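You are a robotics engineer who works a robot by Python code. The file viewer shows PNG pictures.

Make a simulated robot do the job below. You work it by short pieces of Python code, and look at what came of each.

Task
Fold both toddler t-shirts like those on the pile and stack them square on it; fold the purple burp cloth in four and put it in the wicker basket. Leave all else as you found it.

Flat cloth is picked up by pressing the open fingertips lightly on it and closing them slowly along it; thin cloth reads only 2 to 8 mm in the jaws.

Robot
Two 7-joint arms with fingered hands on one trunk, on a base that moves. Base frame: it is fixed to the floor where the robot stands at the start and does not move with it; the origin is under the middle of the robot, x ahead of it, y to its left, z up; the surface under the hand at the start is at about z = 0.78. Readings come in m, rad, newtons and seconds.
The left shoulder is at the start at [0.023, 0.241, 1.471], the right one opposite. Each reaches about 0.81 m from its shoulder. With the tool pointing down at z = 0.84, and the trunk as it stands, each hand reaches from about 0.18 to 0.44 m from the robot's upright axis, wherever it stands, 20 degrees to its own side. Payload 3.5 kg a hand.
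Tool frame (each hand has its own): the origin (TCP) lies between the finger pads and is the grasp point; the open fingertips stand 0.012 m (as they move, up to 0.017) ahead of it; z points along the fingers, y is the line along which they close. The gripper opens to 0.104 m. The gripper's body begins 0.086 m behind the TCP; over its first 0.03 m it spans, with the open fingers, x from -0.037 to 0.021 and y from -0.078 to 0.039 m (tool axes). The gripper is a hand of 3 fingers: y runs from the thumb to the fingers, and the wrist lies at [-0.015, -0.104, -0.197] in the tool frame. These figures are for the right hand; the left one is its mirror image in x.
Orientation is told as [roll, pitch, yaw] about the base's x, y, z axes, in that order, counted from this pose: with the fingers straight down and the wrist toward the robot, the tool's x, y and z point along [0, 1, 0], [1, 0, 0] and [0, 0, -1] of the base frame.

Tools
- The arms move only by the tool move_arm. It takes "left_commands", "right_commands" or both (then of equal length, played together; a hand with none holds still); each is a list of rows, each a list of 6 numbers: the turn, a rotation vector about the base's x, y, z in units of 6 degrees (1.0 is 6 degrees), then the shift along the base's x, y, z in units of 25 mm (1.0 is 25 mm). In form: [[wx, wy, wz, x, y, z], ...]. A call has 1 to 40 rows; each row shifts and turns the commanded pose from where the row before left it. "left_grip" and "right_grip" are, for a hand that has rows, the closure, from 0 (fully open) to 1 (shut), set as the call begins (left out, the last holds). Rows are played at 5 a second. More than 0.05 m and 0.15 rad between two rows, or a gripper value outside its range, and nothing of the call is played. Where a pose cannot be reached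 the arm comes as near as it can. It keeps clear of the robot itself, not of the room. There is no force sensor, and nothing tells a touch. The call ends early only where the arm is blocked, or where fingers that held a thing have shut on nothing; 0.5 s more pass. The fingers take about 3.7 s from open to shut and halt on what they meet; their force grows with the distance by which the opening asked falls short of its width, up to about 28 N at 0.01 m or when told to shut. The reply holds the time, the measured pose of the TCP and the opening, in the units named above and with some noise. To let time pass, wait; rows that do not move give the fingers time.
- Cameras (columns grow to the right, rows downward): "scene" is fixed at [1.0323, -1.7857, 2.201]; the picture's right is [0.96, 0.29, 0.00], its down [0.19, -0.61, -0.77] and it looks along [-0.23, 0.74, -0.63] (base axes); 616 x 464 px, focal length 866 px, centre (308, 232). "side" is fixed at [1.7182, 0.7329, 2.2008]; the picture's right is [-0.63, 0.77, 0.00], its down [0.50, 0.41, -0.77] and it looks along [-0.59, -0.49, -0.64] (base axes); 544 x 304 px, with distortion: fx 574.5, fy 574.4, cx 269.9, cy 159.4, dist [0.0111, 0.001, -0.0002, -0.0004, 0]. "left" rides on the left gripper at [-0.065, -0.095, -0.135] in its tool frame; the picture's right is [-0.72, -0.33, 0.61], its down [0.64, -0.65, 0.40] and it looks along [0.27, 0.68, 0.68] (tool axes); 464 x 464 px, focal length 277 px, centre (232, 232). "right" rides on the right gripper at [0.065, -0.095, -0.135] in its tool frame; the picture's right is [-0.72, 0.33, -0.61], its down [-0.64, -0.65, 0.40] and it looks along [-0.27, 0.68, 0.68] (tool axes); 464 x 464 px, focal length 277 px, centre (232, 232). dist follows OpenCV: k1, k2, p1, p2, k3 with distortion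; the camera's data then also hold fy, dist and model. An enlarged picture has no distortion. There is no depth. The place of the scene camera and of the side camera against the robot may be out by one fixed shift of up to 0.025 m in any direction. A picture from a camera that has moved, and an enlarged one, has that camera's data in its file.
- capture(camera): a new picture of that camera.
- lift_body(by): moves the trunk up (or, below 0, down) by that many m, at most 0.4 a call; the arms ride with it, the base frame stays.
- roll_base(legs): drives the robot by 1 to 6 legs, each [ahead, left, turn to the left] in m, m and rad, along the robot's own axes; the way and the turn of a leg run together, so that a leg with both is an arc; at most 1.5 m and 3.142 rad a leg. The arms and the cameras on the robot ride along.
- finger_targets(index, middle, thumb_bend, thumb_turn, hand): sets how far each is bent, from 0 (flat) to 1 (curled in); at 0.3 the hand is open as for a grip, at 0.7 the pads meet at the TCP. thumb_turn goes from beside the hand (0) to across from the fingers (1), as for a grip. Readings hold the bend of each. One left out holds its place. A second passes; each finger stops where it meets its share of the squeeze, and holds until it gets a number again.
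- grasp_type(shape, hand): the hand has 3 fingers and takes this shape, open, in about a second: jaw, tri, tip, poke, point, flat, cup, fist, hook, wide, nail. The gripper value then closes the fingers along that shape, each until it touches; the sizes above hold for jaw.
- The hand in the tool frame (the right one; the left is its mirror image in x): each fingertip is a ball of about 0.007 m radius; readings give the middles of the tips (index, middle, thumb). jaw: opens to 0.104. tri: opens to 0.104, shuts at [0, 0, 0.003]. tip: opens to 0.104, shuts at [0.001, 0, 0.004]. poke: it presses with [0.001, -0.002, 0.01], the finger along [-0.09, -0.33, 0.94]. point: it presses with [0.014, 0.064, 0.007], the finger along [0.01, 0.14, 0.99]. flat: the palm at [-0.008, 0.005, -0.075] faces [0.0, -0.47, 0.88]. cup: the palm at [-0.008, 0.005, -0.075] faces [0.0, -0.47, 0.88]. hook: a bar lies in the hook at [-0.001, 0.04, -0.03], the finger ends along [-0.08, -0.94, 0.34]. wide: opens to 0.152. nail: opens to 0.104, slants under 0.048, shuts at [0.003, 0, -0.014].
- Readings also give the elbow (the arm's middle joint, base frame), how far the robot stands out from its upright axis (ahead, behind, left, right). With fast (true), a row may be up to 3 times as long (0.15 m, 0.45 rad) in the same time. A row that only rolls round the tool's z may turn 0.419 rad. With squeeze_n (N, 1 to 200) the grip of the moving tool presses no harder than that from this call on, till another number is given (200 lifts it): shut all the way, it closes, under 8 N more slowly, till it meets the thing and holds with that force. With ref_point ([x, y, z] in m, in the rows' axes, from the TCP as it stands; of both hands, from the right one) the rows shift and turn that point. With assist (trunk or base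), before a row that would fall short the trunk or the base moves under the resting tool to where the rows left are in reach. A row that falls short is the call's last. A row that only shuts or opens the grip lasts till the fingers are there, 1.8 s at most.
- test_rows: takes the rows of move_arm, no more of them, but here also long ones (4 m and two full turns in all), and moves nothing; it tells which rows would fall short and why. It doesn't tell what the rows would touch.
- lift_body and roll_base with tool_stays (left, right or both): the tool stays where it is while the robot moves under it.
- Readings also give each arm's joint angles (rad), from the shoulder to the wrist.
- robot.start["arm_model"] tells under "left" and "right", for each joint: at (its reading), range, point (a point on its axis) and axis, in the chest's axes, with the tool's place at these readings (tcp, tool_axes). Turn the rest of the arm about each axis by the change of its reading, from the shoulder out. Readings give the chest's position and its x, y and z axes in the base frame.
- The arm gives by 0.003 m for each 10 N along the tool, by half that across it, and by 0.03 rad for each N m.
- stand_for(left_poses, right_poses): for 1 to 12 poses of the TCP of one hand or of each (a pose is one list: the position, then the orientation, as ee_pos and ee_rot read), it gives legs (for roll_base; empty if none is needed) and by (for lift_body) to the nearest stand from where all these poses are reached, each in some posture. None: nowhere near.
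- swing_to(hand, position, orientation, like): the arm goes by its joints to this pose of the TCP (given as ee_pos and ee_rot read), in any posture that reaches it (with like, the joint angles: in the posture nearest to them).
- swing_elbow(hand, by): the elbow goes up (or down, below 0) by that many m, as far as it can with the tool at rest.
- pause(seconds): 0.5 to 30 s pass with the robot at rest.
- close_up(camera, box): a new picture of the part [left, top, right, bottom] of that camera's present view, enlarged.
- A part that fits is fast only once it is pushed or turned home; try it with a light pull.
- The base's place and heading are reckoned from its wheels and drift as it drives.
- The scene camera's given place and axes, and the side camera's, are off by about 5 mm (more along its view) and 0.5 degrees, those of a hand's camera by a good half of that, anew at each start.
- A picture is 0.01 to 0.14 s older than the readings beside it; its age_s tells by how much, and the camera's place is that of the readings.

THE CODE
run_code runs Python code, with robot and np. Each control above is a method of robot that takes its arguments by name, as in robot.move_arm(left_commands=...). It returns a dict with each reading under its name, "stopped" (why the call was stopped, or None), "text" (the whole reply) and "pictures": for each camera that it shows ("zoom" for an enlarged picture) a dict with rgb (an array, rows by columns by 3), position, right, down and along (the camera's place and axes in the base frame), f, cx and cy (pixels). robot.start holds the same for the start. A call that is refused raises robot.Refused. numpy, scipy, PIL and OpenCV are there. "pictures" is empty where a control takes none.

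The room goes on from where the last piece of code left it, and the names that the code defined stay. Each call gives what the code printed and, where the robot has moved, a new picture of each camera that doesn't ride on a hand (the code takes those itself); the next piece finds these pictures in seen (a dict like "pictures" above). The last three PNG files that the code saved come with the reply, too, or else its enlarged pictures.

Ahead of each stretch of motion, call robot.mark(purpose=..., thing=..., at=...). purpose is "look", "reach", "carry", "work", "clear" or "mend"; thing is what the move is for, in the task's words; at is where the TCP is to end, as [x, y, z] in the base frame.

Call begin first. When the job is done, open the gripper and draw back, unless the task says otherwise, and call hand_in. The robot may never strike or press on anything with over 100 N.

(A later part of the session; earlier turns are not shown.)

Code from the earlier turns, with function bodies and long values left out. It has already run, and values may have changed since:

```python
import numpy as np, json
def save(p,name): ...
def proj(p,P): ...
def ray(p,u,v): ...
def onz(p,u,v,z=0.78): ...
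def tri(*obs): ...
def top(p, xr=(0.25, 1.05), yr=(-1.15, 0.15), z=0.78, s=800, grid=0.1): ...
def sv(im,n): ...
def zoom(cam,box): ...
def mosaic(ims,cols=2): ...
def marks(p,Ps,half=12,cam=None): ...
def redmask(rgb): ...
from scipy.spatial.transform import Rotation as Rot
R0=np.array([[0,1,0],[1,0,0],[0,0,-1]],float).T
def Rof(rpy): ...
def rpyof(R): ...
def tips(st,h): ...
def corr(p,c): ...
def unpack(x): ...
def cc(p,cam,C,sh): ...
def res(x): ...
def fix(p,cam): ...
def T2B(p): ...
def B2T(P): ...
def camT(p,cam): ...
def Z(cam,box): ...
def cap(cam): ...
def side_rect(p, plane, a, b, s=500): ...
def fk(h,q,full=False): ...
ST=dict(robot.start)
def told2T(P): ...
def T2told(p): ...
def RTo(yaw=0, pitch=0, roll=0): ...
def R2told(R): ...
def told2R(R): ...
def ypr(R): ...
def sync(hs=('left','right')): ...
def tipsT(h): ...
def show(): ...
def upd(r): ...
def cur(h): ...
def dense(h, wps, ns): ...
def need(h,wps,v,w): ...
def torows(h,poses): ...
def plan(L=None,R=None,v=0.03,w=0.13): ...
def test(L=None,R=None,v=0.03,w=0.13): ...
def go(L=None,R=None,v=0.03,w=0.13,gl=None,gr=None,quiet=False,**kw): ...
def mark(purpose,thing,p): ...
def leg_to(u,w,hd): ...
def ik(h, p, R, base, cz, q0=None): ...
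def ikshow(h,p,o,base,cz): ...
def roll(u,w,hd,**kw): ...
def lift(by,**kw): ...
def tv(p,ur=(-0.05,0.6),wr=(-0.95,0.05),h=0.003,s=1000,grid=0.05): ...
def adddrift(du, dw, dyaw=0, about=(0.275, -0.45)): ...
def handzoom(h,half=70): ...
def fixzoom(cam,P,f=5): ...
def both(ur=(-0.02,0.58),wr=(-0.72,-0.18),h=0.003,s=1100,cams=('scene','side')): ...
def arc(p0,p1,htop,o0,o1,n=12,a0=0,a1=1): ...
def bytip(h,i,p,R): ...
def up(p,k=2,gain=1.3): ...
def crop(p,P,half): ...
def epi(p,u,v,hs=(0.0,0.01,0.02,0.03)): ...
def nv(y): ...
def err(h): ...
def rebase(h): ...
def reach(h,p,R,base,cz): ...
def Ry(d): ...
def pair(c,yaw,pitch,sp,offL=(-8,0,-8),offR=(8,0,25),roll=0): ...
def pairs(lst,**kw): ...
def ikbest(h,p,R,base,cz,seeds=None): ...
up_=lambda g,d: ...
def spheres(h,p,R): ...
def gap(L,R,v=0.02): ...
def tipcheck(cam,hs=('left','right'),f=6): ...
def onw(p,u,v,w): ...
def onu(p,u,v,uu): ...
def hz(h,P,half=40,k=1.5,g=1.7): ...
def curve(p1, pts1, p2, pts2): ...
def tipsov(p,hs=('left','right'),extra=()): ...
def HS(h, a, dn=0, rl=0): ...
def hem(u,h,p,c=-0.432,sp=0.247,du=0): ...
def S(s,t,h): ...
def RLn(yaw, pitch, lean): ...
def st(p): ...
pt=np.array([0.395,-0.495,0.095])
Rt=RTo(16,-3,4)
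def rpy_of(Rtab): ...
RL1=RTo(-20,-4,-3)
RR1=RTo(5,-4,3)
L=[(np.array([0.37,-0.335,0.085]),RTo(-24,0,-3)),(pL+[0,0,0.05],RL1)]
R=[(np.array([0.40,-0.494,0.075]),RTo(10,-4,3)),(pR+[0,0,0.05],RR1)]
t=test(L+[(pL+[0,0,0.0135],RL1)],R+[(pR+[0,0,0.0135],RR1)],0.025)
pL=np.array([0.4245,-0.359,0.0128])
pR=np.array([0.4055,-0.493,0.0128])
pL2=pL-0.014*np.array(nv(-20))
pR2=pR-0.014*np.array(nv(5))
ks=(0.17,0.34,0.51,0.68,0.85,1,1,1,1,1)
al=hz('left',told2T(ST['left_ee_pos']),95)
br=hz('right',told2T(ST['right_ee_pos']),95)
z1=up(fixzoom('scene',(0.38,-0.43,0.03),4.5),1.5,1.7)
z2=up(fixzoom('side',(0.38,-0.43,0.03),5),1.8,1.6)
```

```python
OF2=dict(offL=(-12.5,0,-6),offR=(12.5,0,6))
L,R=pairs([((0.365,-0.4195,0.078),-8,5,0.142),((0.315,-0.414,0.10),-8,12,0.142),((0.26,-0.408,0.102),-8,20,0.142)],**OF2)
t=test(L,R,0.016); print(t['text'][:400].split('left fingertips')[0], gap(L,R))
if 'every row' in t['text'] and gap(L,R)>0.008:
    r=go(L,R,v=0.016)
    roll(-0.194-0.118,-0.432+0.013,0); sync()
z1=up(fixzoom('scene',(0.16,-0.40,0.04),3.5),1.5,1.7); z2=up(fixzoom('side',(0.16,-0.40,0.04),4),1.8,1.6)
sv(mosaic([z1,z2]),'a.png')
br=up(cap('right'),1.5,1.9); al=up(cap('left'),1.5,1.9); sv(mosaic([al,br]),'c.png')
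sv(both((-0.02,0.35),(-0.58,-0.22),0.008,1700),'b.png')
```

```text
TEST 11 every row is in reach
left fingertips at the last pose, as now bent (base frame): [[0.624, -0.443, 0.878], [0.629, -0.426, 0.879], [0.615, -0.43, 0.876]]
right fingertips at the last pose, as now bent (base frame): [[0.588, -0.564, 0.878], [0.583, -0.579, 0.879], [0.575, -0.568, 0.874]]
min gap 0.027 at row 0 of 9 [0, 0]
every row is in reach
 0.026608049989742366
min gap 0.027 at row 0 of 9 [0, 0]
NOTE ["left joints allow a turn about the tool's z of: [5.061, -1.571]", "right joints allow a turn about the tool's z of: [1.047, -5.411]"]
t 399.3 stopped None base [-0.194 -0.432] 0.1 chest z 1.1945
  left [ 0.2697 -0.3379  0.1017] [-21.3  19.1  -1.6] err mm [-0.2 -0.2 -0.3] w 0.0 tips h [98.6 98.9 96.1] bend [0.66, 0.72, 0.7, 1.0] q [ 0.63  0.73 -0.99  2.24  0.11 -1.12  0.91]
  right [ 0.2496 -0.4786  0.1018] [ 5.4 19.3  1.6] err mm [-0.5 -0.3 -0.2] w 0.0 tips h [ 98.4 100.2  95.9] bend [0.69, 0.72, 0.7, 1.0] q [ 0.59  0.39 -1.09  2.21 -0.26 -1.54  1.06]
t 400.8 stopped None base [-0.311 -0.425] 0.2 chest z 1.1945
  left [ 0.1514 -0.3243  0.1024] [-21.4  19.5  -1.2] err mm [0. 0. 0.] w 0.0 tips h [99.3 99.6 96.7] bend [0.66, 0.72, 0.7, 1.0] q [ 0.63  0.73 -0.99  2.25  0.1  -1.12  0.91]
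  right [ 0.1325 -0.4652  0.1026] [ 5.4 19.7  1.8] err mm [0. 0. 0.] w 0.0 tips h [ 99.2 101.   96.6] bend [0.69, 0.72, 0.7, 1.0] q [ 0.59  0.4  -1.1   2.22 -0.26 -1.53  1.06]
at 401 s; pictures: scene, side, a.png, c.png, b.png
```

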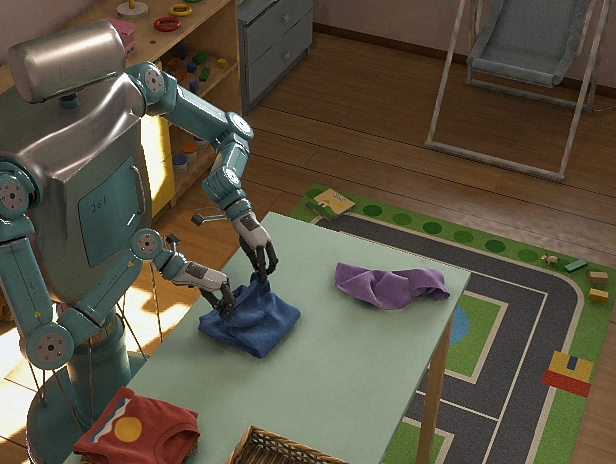

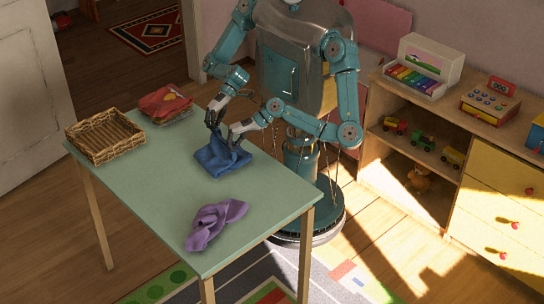

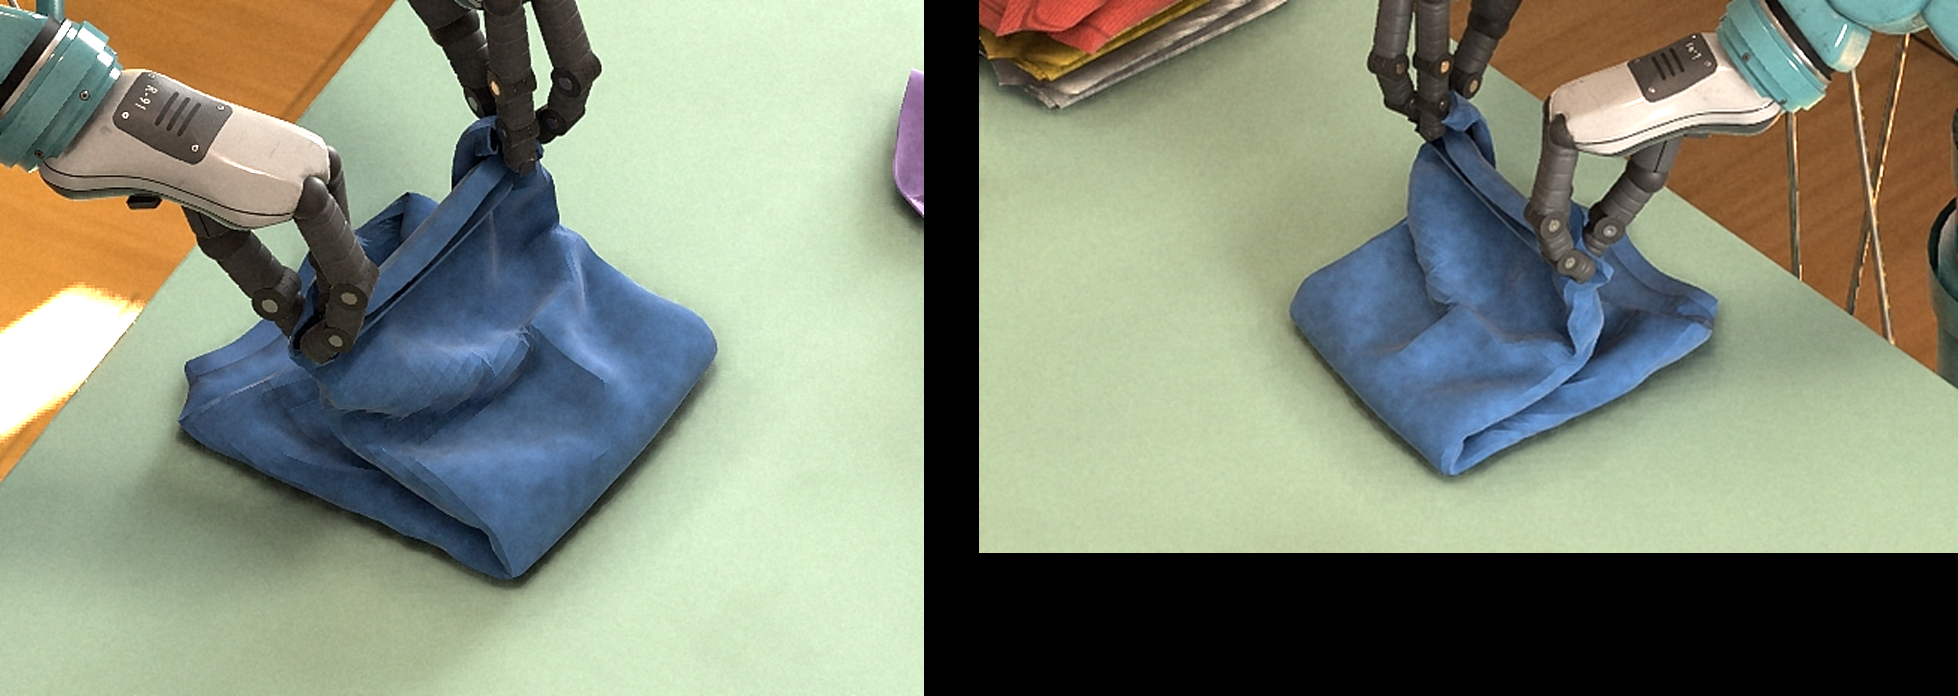

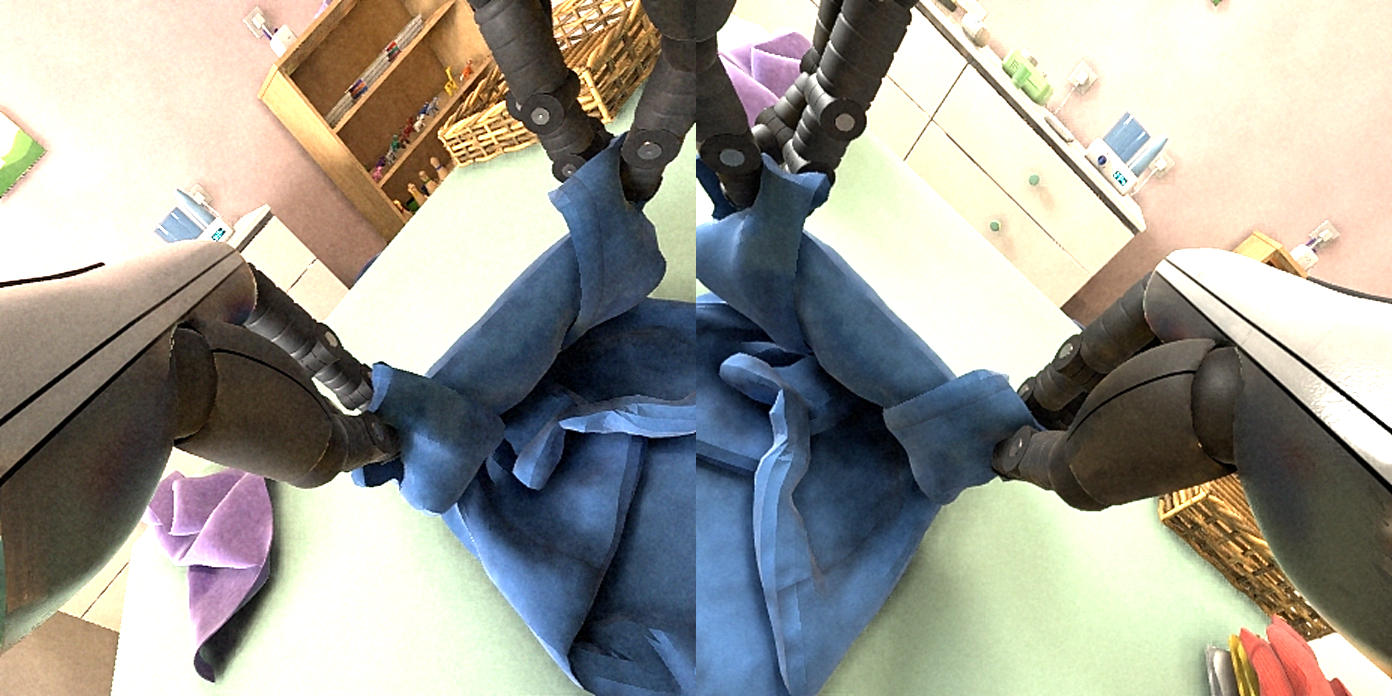

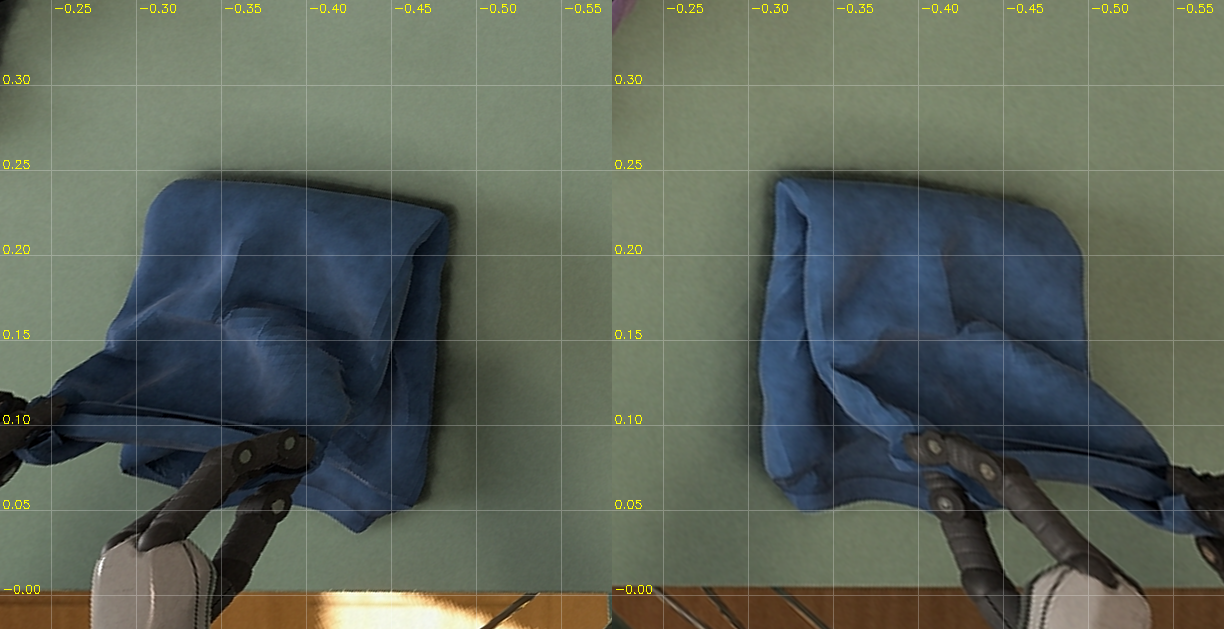

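```python
L,R=pairs([((0.12,-0.391,0.092),-7,27,0.143),((0.10,-0.388,0.072),-7,35,0.144),((0.087,-0.386,0.05),-7,42,0.145)],**OF2)
t=test(L,R,0.012); print(t['text'][:400].split('left fingertips')[0], gap(L,R))
if 'every row' in t['text'] and gap(L,R)>0.008:
    r=go(L,R,v=0.012)
z1=up(fixzoom('scene',(0.16,-0.40,0.04),3.5),1.5,1.7); z2=up(fixzoom('side',(0.16,-0.40,0.04),4),1.8,1.6)
sv(mosaic([z1,z2]),'a.png')
br=up(cap('right'),1.5,1.9); al=up(cap('left'),1.5,1.9); sv(mosaic([al,br]),'c.png')
sv(both((-0.02,0.35),(-0.58,-0.22),0.008,1700),'b.png')
```

```text
TEST 9 every row is in reach
left fingertips at the last pose, as now bent (base frame): [[0.456, -0.395, 0.828], [0.458, -0.374, 0.827], [0.45, -0.384, 0.822]]
right fingertips at the last pose, as now bent (base frame): [[0.422, -0.52, 0.827], [0.417, -0.534, 0.829], [0.411, -0.525, 0.82]]
min gap 0.037 at row 0 of 6 [0, 0]
every row is in reach
 0.03739352122813913
min gap 0.037 at row 0 of 6 [0, 0]
NOTE ["left joints allow a turn about the tool's z of: [1.92, -1.396]", "right joints allow a turn about the tool's z of: [0.873, -5.411]"]
t 403.2 stopped None base [-0.312 -0.425] 0.2 chest z 1.1948
  left [ 0.096  -0.3142  0.0491] [-23.7  40.8   4.7] err mm [ 0.1 -0.1 -0.9] w 0.0 tips h [48.2 47.  42.9] bend [0.66, 0.72, 0.7, 1.0] q [ 0.1   0.74 -0.96  2.17 -0.96 -0.74  1.37]
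  right [ 0.078  -0.4576  0.0495] [ 9.5 40.7 -5.1] err mm [-0.1  0.4 -0.5] w 0.0 tips h [47.9 49.5 41. ] bend [0.69, 0.72, 0.7, 1.0] q [ 0.37  0.44 -1.41  2.05 -1.03 -1.37  1.38]
at 407 s; pictures: scene, side, a.png, c.png, b.png
```

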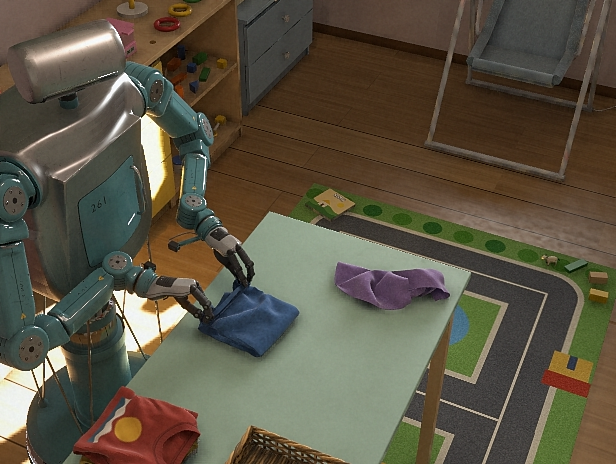

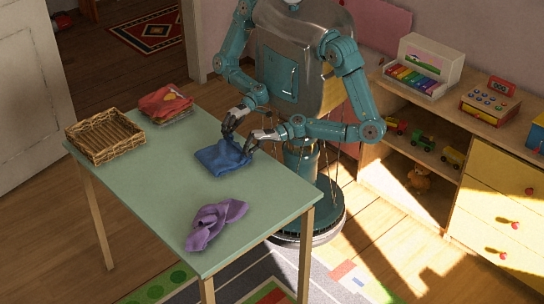

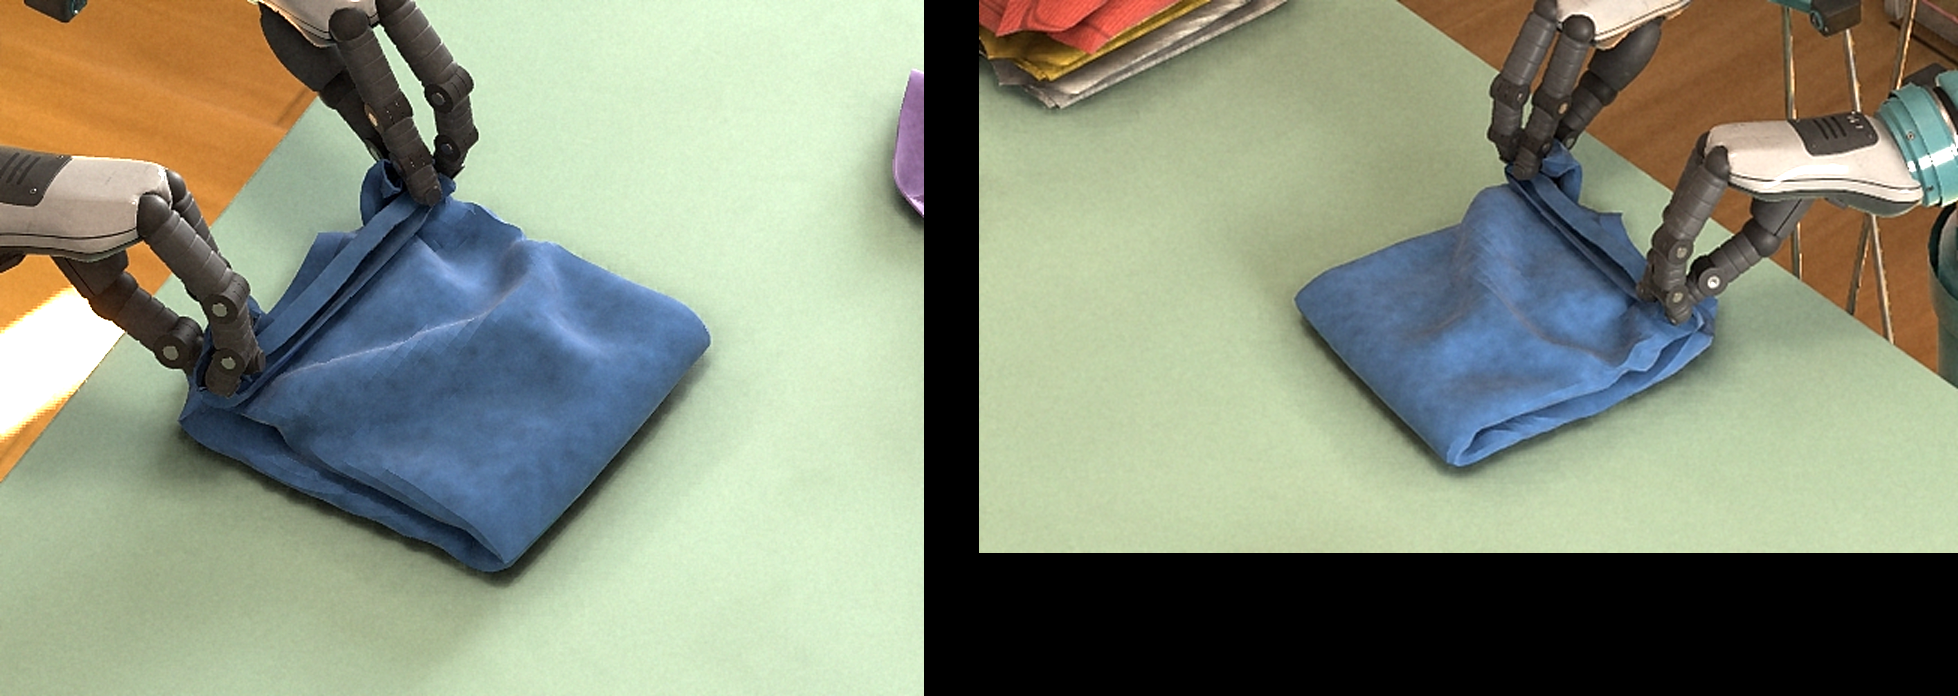

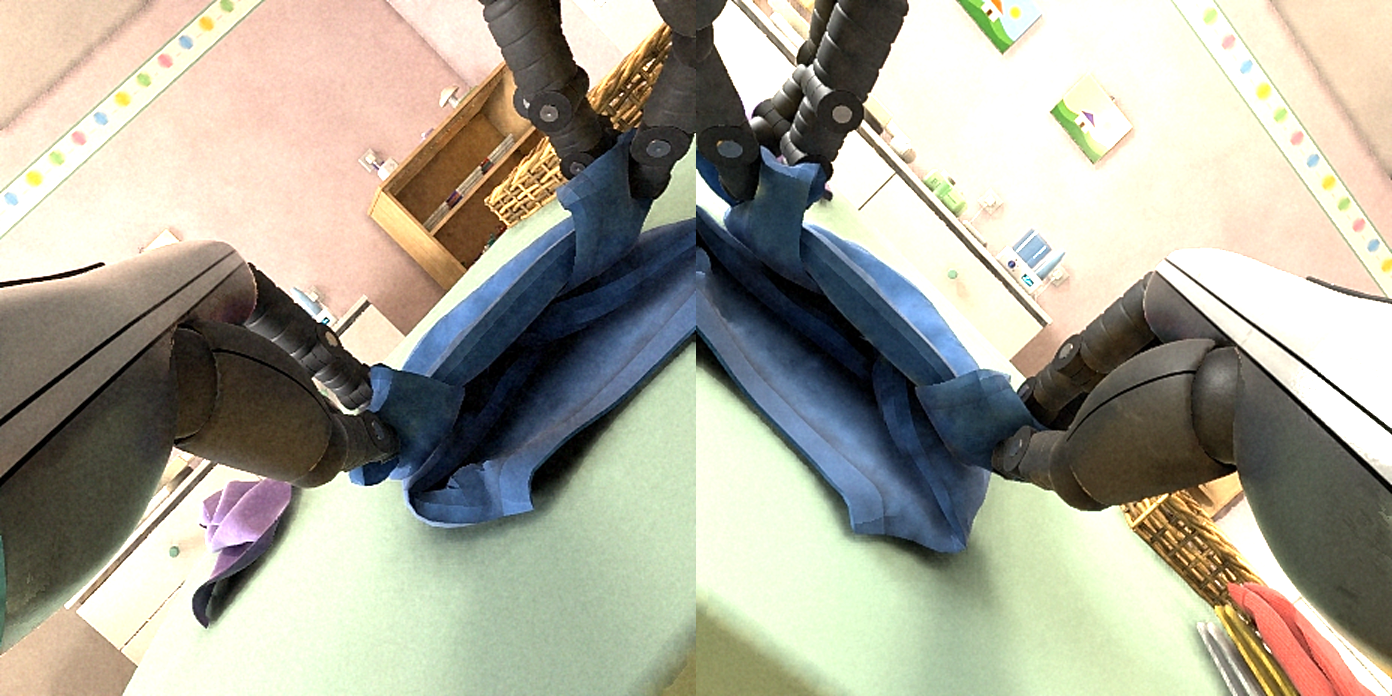

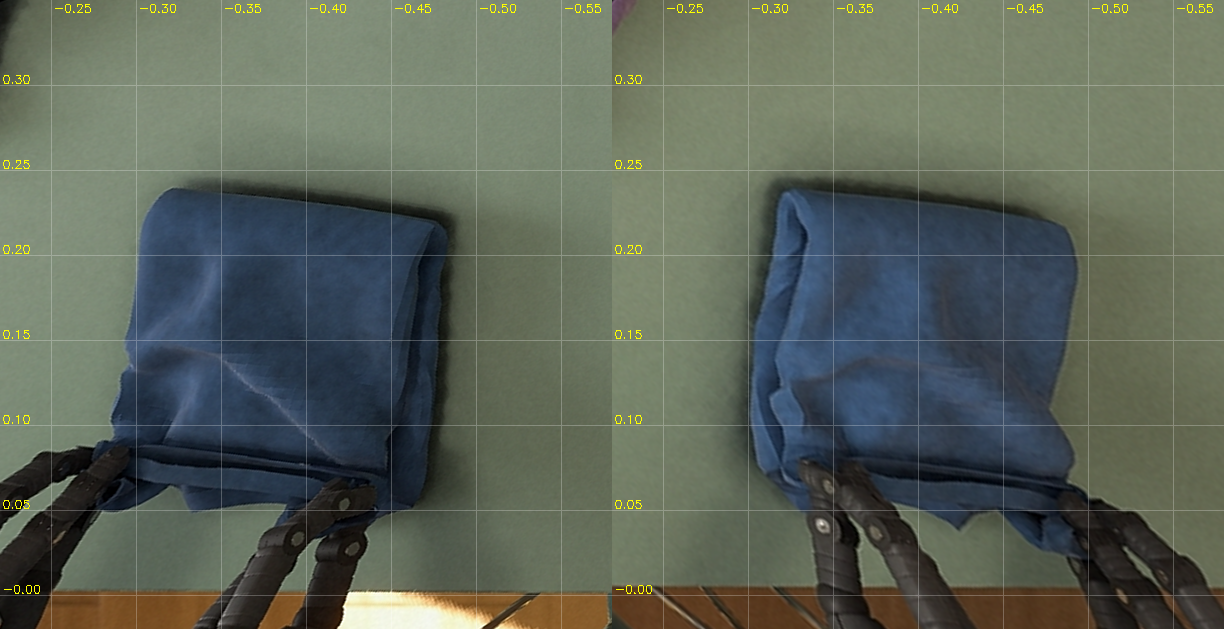

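```python
L,R=pairs([((0.081,-0.3855,0.045),-7,44,0.145)],**OF2)
r=go(L,R,v=0.005,quiet=True)
mark('clear','blue toddler t-shirt',(0.05,-0.385,0.09))
P=[((0.081,-0.3855,0.047),-7,44,0.145),((0.081,-0.3855,0.049),-7,44,0.145),((0.079,-0.385,0.051),-7,44,0.146),((0.072,-0.384,0.053),-7,43,0.148),((0.06,-0.383,0.057),-7,41,0.152),((0.052,-0.382,0.07),-7,38,0.156),((0.06,-0.383,0.092),-7,32,0.156)]
L,R=pairs(P,**OF2)
OF3=dict(offL=(-12,0,-8),offR=(12,0,8))
L2,R2=pairs([((0.13,-0.39,0.11),-7,12,0.14),((0.212,-0.398,0.075),-7,-14,0.12)],**OF3)
t=test(L+L2,R+R2,0.025); print(t['text'][:400].split('left fingertips')[0], gap(L+L2,R+R2))
if 'every row' in t['text'] and gap(L+L2,R+R2)>0.008:
    r=go(L,R,v=0.025,gl=0.72,gr=0.72,quiet=True)
    mark('reach','blue toddler t-shirt',(0.212,-0.398,0.02))
    r=go(L2,R2,v=0.025,gl=0.577,gr=0.577)
z1=up(fixzoom('scene',(0.16,-0.40,0.04),3.5),1.5,1.7); z2=up(fixzoom('side',(0.16,-0.40,0.04),4),1.8,1.6)
sv(mosaic([z1,z2]),'a.png')
br=up(cap('right'),1.5,1.9); al=up(cap('left'),1.5,1.9); sv(mosaic([tv(al,(0.1,0.3),(-0.5,-0.28),0.012,3000,0.01),tv(br,(0.1,0.3),(-0.52,-0.30),0.012,3000,0.01)]),'c.png')
sv(both((-0.02,0.35),(-0.58,-0.22),0.008,1700),'b.png'); print(tipsT('left').round(4),tipsT('right').round(4))
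```

```text
NOTE ["left joints allow a turn about the tool's z of: [5.061, -1.396]", "right joints allow a turn about the tool's z of: [0.873, -5.061]"]
TEST 14 right hand would fall short: row 5, 6, 7 (row 5: the arm would meet the robot's body; short by 0.011 m and 0.035 rad; another posture of the arm reaches the last pose; with assist the robot looks for a place from which the rows are in reach)
left fingertips at the last pose, as now bent (base frame): [[0.573, -0.435, 0.849], [0.575, -0.415, 0.85], [0.566, -0.425, 0.852]]
right fingertips at the last pose, as now bent (base frame): [[0.544, -0.536, 0.849], [0.541, -0.551, 0.85], [0.531, -0.541, 0.852]]
min gap 0.022 at row 16 of 17 [0, 0]
right hand would fall short: row 5, 6, 7 (row 5: the arm would meet the robot's body; short by 0.011 m and 0.035 rad; another posture of the arm reaches the last pose; with assist the robot looks for a place from which the rows are in reach)
 0.022337133030909978
[[ 0.0942 -0.3224  0.0437]
 [ 0.0934 -0.3017  0.0425]
 [ 0.0871 -0.3135  0.0381]] [[ 0.0778 -0.4506  0.0437]
 [ 0.0747 -0.4657  0.0452]
 [ 0.068  -0.4577  0.0365]]
at 412 s; pictures: scene, side, a.png, c.png, b.png
```

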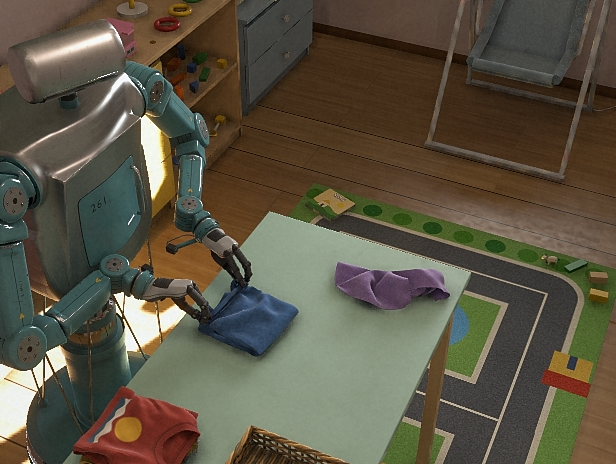

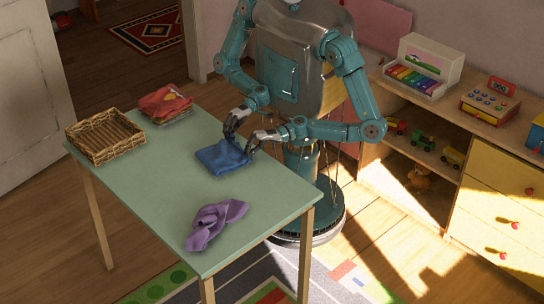

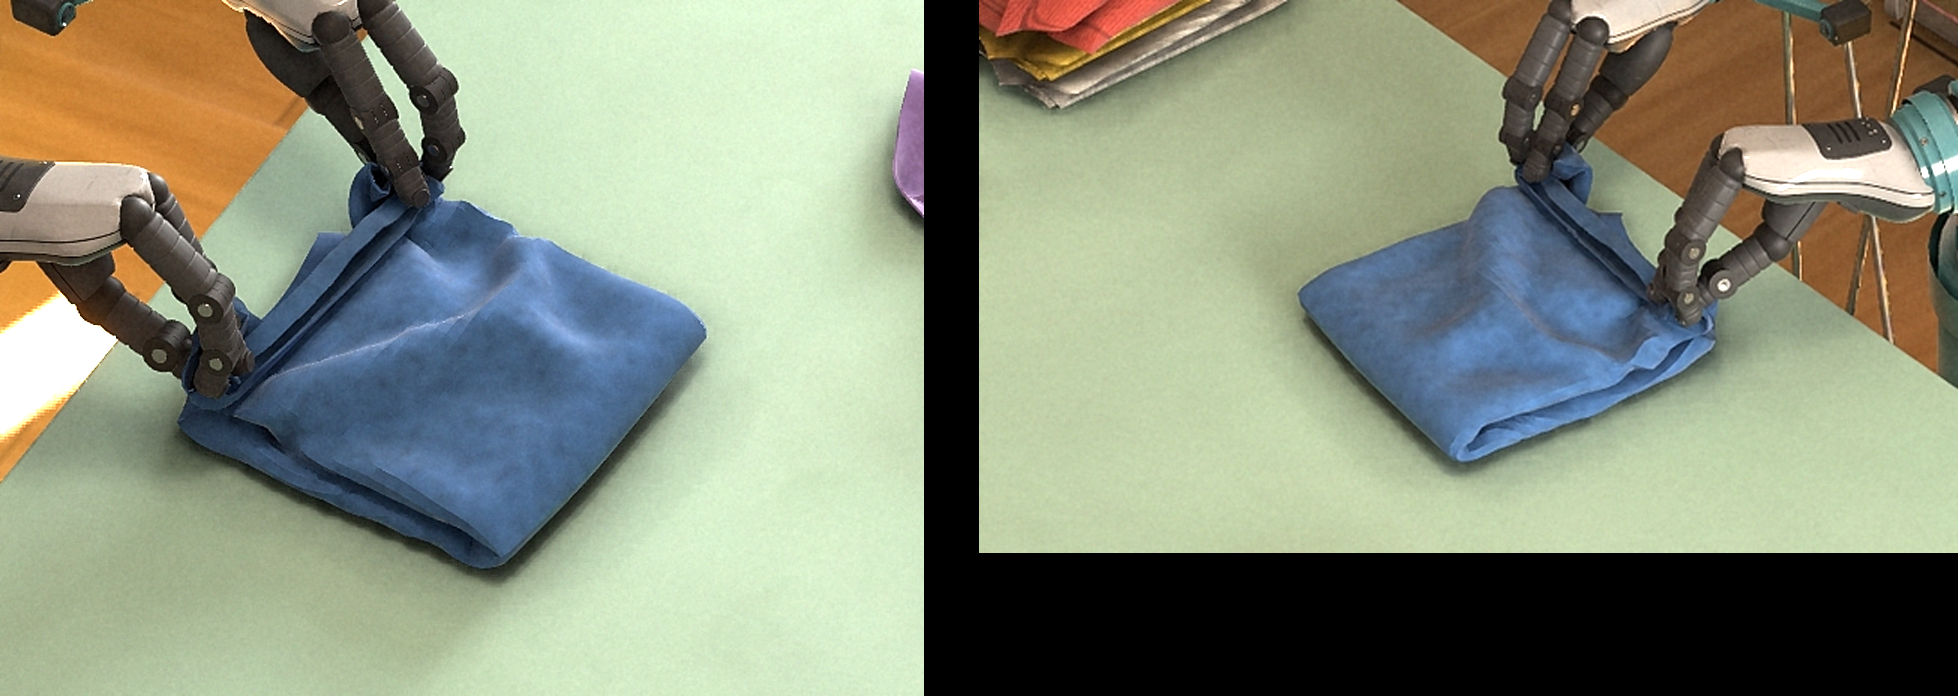

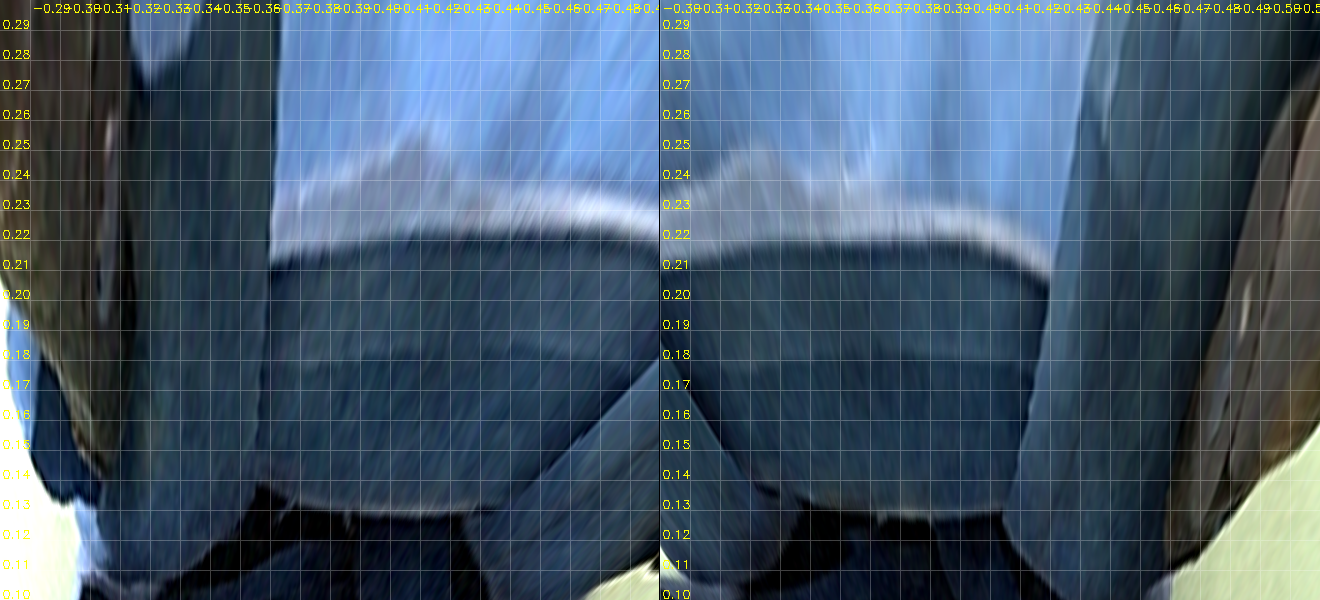

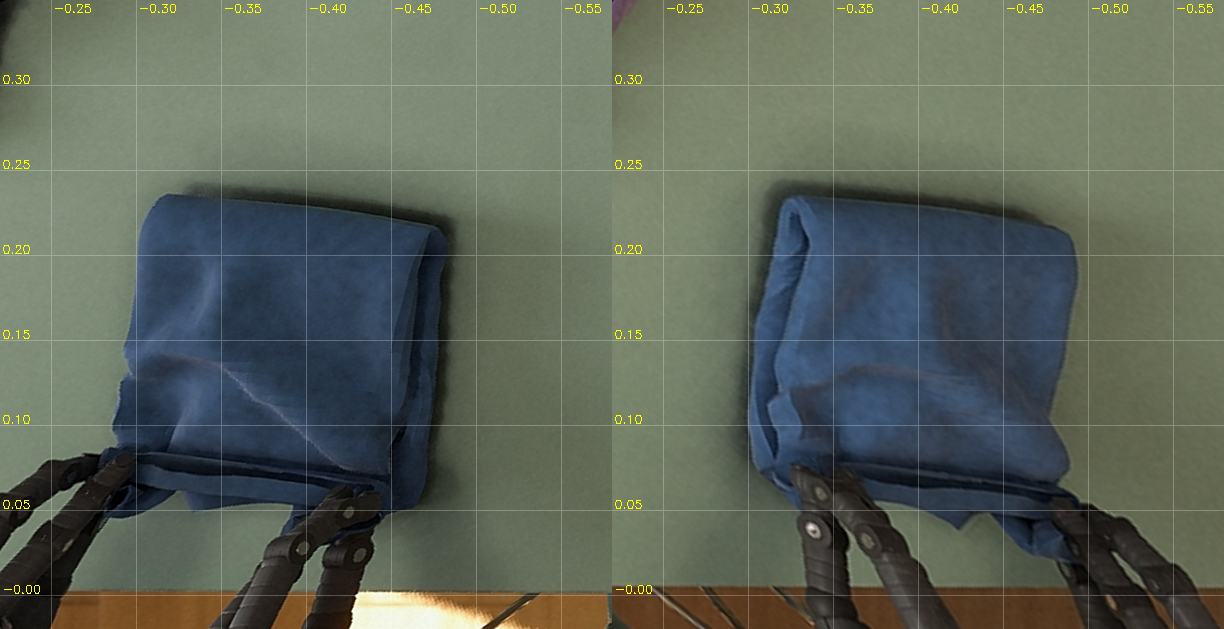

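```python
L,R=pairs(P,**OF2)
pr0=cur('right')[0]
R=[(pr0+np.array(dd),RTo(yw,pt,rl)) for dd,yw,pt,rl in [((0,0,0.002),10,42,-5),((0,0,0.004),12,42,-5),((-0.002,-0.001,0.006),15,41,-4),((-0.008,-0.004,0.008),19,39,-3),((-0.017,-0.010,0.012),24,36,-2),((-0.022,-0.014,0.025),27,32,0),((-0.014,-0.014,0.047),27,25,0)]]
t=test(L+L2,R+R2,0.025); print(t['text'][:400].split('left fingertips')[0], gap(L+L2,R+R2))
if 'every row' in t['text'] and gap(L+L2,R+R2)>0.008:
    r=go(L,R,v=0.025,gl=0.72,gr=0.72,quiet=True)
    mark('reach','blue toddler t-shirt',(0.212,-0.398,0.02))
    r=go(L2,R2,v=0.025,gl=0.577,gr=0.577)
    z1=up(fixzoom('scene',(0.16,-0.40,0.04),3.5),1.5,1.7); z2=up(fixzoom('side',(0.16,-0.40,0.04),4),1.8,1.6)
    sv(mosaic([z1,z2]),'a.png')
    br=up(cap('right'),1.5,1.9); al=up(cap('left'),1.5,1.9); sv(mosaic([tv(al,(0.1,0.3),(-0.5,-0.28),0.015,3000,0.02),tv(br,(0.1,0.3),(-0.52,-0.30),0.015,3000,0.02)]),'c.png')
    sv(both((-0.02,0.35),(-0.58,-0.22),0.015,1700),'b.png'); print(tipsT('left').round(4),tipsT('right').round(4))
```

```text
TEST 15 every row is in reach
left fingertips at the last pose, as now bent (base frame): [[0.573, -0.435, 0.849], [0.575, -0.415, 0.85], [0.566, -0.425, 0.852]]
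right fingertips at the last pose, as now bent (base frame): [[0.544, -0.536, 0.849], [0.541, -0.551, 0.85], [0.531, -0.541, 0.852]]
min gap 0.022 at row 16 of 17 [0, 0]
every row is in reach
 0.022337133030909978
min gap 0.022 at row 16 of 17 [0, 0]
NOTE ["left joints allow a turn about the tool's z of: [4.887, -0.698]", "right joints allow a turn about the tool's z of: [0.349, -1.571]"]
NOTE ["left joints allow a turn about the tool's z of: [1.396, -1.92]", "right joints allow a turn about the tool's z of: [1.745, -1.745]"]
t 416.3 stopped None base [-0.312 -0.424] 0.2 chest z 1.1948
  left [ 0.2198 -0.3388  0.0746] [-19.3 -13.9 -11.2] err mm [ 0.5 -0.3 -0.4] w 0.0428 tips h [64.8 61.5 79.6] bend [0.53, 0.53, 0.53, 1.0] q [ 0.99  0.41 -0.92  1.54  0.84 -1.37  0.58]
  right [ 0.2045 -0.4566  0.0748] [  5.6 -13.6  11. ] err mm [-0.1  0.9 -0.2] w 0.0435 tips h [65.6 62.3 79.2] bend [0.54, 0.53, 0.55, 1.0] q [ 0.95  0.3  -0.95  1.62  0.62 -1.48  0.94]
[[ 0.2435 -0.3547  0.0648]
 [ 0.2486 -0.3373  0.0615]
 [ 0.191  -0.3296  0.0796]] [[ 0.2317 -0.4475  0.0656]
 [ 0.2322 -0.4639  0.0623]
 [ 0.1761 -0.4584  0.0792]]
at 416 s; pictures: scene, side, a.png, c.png, b.png
```

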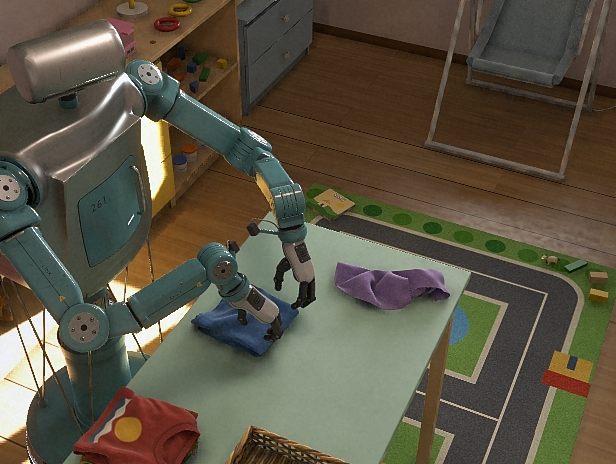

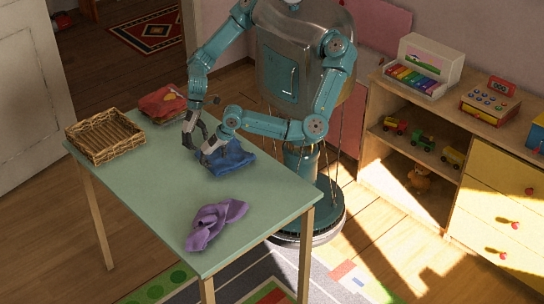

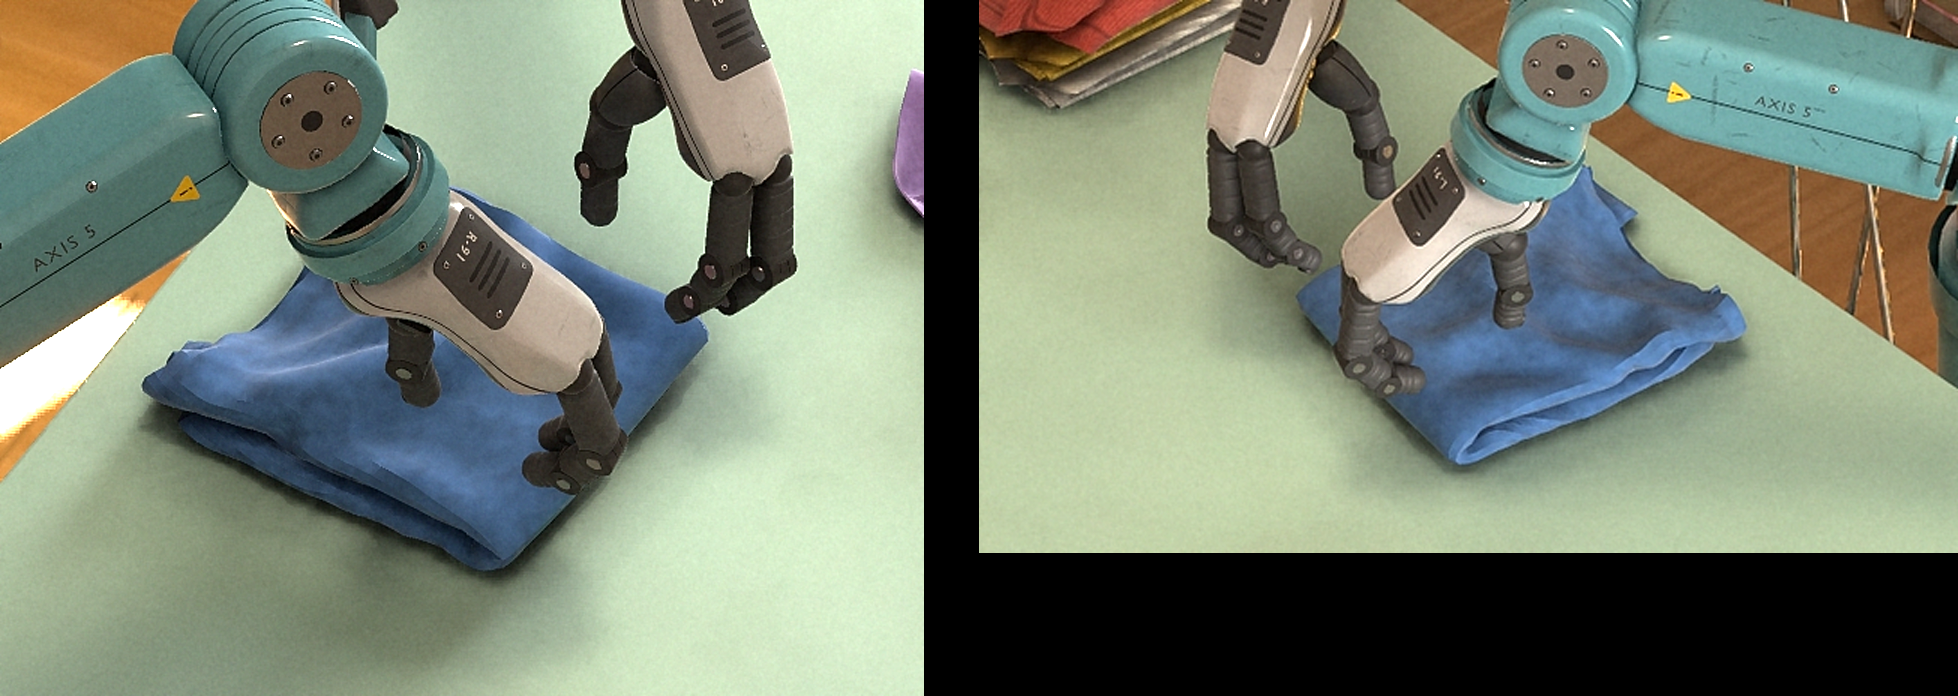

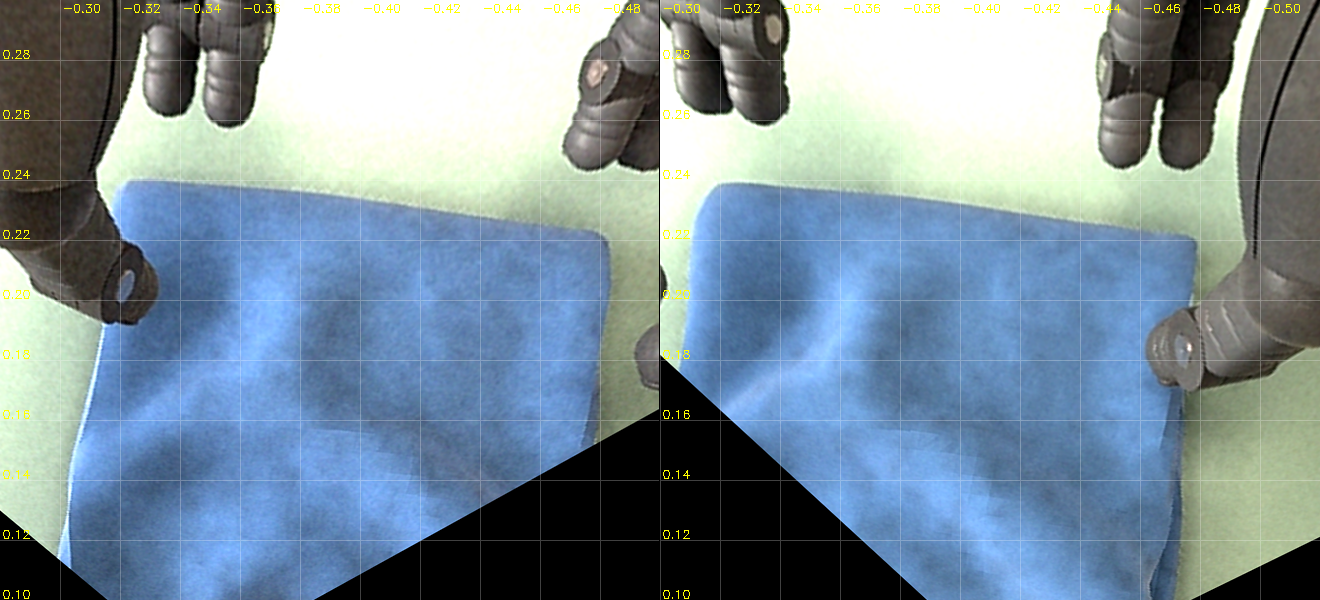

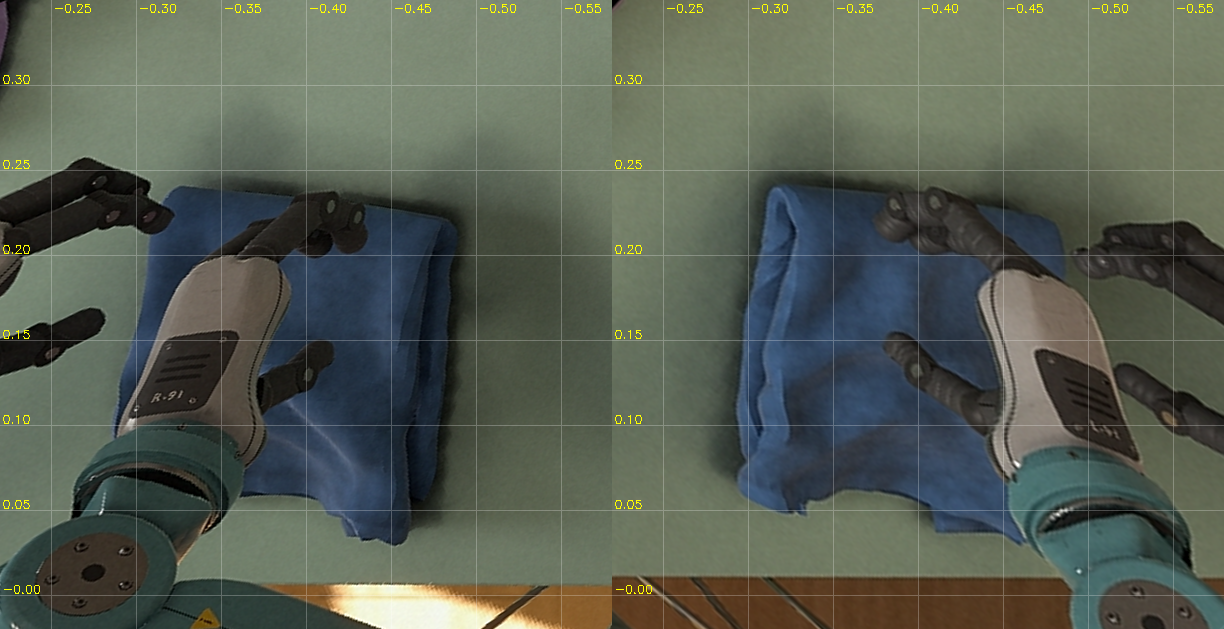

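```python
mark('reach','blue toddler t-shirt',(0.205,-0.397,0.02))
rebase('left'); rebase('right')
c0=np.array([0.218,-0.3985,0.0215]); n=np.array(nv(-7))
L,R=pairs([(c0+[0,0,0.014],-7,-15,0.116),(c0,-7,-16,0.116)],**OF3)
print(gap(L,R))
r=go(L,R,v=[0.016,0.006])
al0=hz('left',told2T(ST['left_ee_pos']),95); br0=hz('right',told2T(ST['right_ee_pos']),95)
ks=(0.14,0.28,0.42,0.56,0.7,0.85,1,1,1,1,1)
L,R=pairs([(c0-n*0.015*k-[0,0,0.004*k],-7,-16,0.116) for k in ks],**OF3)
r=go(L,R,v=0.01,gl=1,gr=1)
mark('carry','blue toddler t-shirt',(0.046,-0.805,0.10))
c1=c0-n*0.015
L,R=pairs([(c1-n*0.006+[0,0,0.035],-7,-8,0.116)],**OF3)
r=go(L,R,v=0.01)
al=hz('left',told2T(ST['left_ee_pos']),95); br=hz('right',told2T(ST['right_ee_pos']),95)
sv(mosaic([al0,br0,al,br]),'a.png')
z1=up(fixzoom('scene',(0.18,-0.40,0.04),4),1.5,1.7); z2=up(fixzoom('side',(0.18,-0.40,0.04),5),1.8,1.6)
sv(mosaic([z1,z2]),'b.png')
```

```text
min gap 0.018 at row 2 of 3 [0, 0]
0.01833713303091003
NOTE ["left joints allow a turn about the tool's z of: [1.047, -1.571]", "right joints allow a turn about the tool's z of: [1.396, -1.571]"]
t 418.1 stopped None base [-0.312 -0.425] 0.2 chest z 1.1949
  left [ 0.2249 -0.3405  0.0225] [-19.5 -15.7 -11.5] err mm [-0.2  0.5  1. ] w 0.0434 tips h [11.9  9.  28.5] bend [0.53, 0.54, 0.53, 1.0] q [ 0.95  0.35 -0.94  1.38  0.82 -1.26  0.5 ]
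  right [ 0.2109 -0.4561  0.0217] [  5.3 -15.6  11.4] err mm [ 0.  -0.1  0.2] w 0.0435 tips h [11.6  9.6 27.1] bend [0.54, 0.54, 0.55, 1.0] q [ 0.9   0.26 -0.97  1.46  0.6  -1.35  0.88]
NOTE ["left joints allow a turn about the tool's z of: [1.222, -1.745]", "right joints allow a turn about the tool's z of: [1.571, -1.571]"]
t 420.9 stopped None base [-0.312 -0.425] 0.2 chest z 1.1949
  left [ 0.2092 -0.339   0.0182] [-19.5 -15.8 -11.6] err mm [-1.   0.1  0.7] w 0.0 tips h [13.4 10.9 19.1] bend [0.69, 0.7, 0.67, 1.0] q [ 0.91  0.38 -0.95  1.45  0.8  -1.27  0.54]
  right [ 0.1962 -0.4547  0.018 ] [  5.3 -15.8  11.3] err mm [ 0.1 -0.4  0.5] w 0.0 tips h [13.1  9.9 17.9] bend [0.7, 0.7, 0.68, 1.0] q [ 0.87  0.28 -0.98  1.51  0.58 -1.36  0.92]
NOTE ["left joints allow a turn about the tool's z of: [1.745, -2.269]", "right joints allow a turn about the tool's z of: [1.92, -2.094]"]
t 422.5 stopped None base [-0.312 -0.425] 0.2 chest z 1.1943
  left [ 0.2039 -0.3379  0.056 ] [-19.1  -8.   -9.6] err mm [-0.3  0.5 -0.5] w 0.0 tips h [51.6 49.4 55.1] bend [0.69, 0.71, 0.67, 1.0] q [ 0.88  0.47 -0.93  1.69  0.7  -1.29  0.64]
  right [ 0.1908 -0.4541  0.0566] [ 4.8 -7.9  9.8] err mm [ 0.7 -0.6  0.1] w 0.0 tips h [53.1 49.2 54.6] bend [0.7, 0.7, 0.68, 1.0] q [ 0.88  0.33 -1.    1.73  0.47 -1.43  1.02]
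at 422 s; pictures: scene, side, a.png, b.png
```

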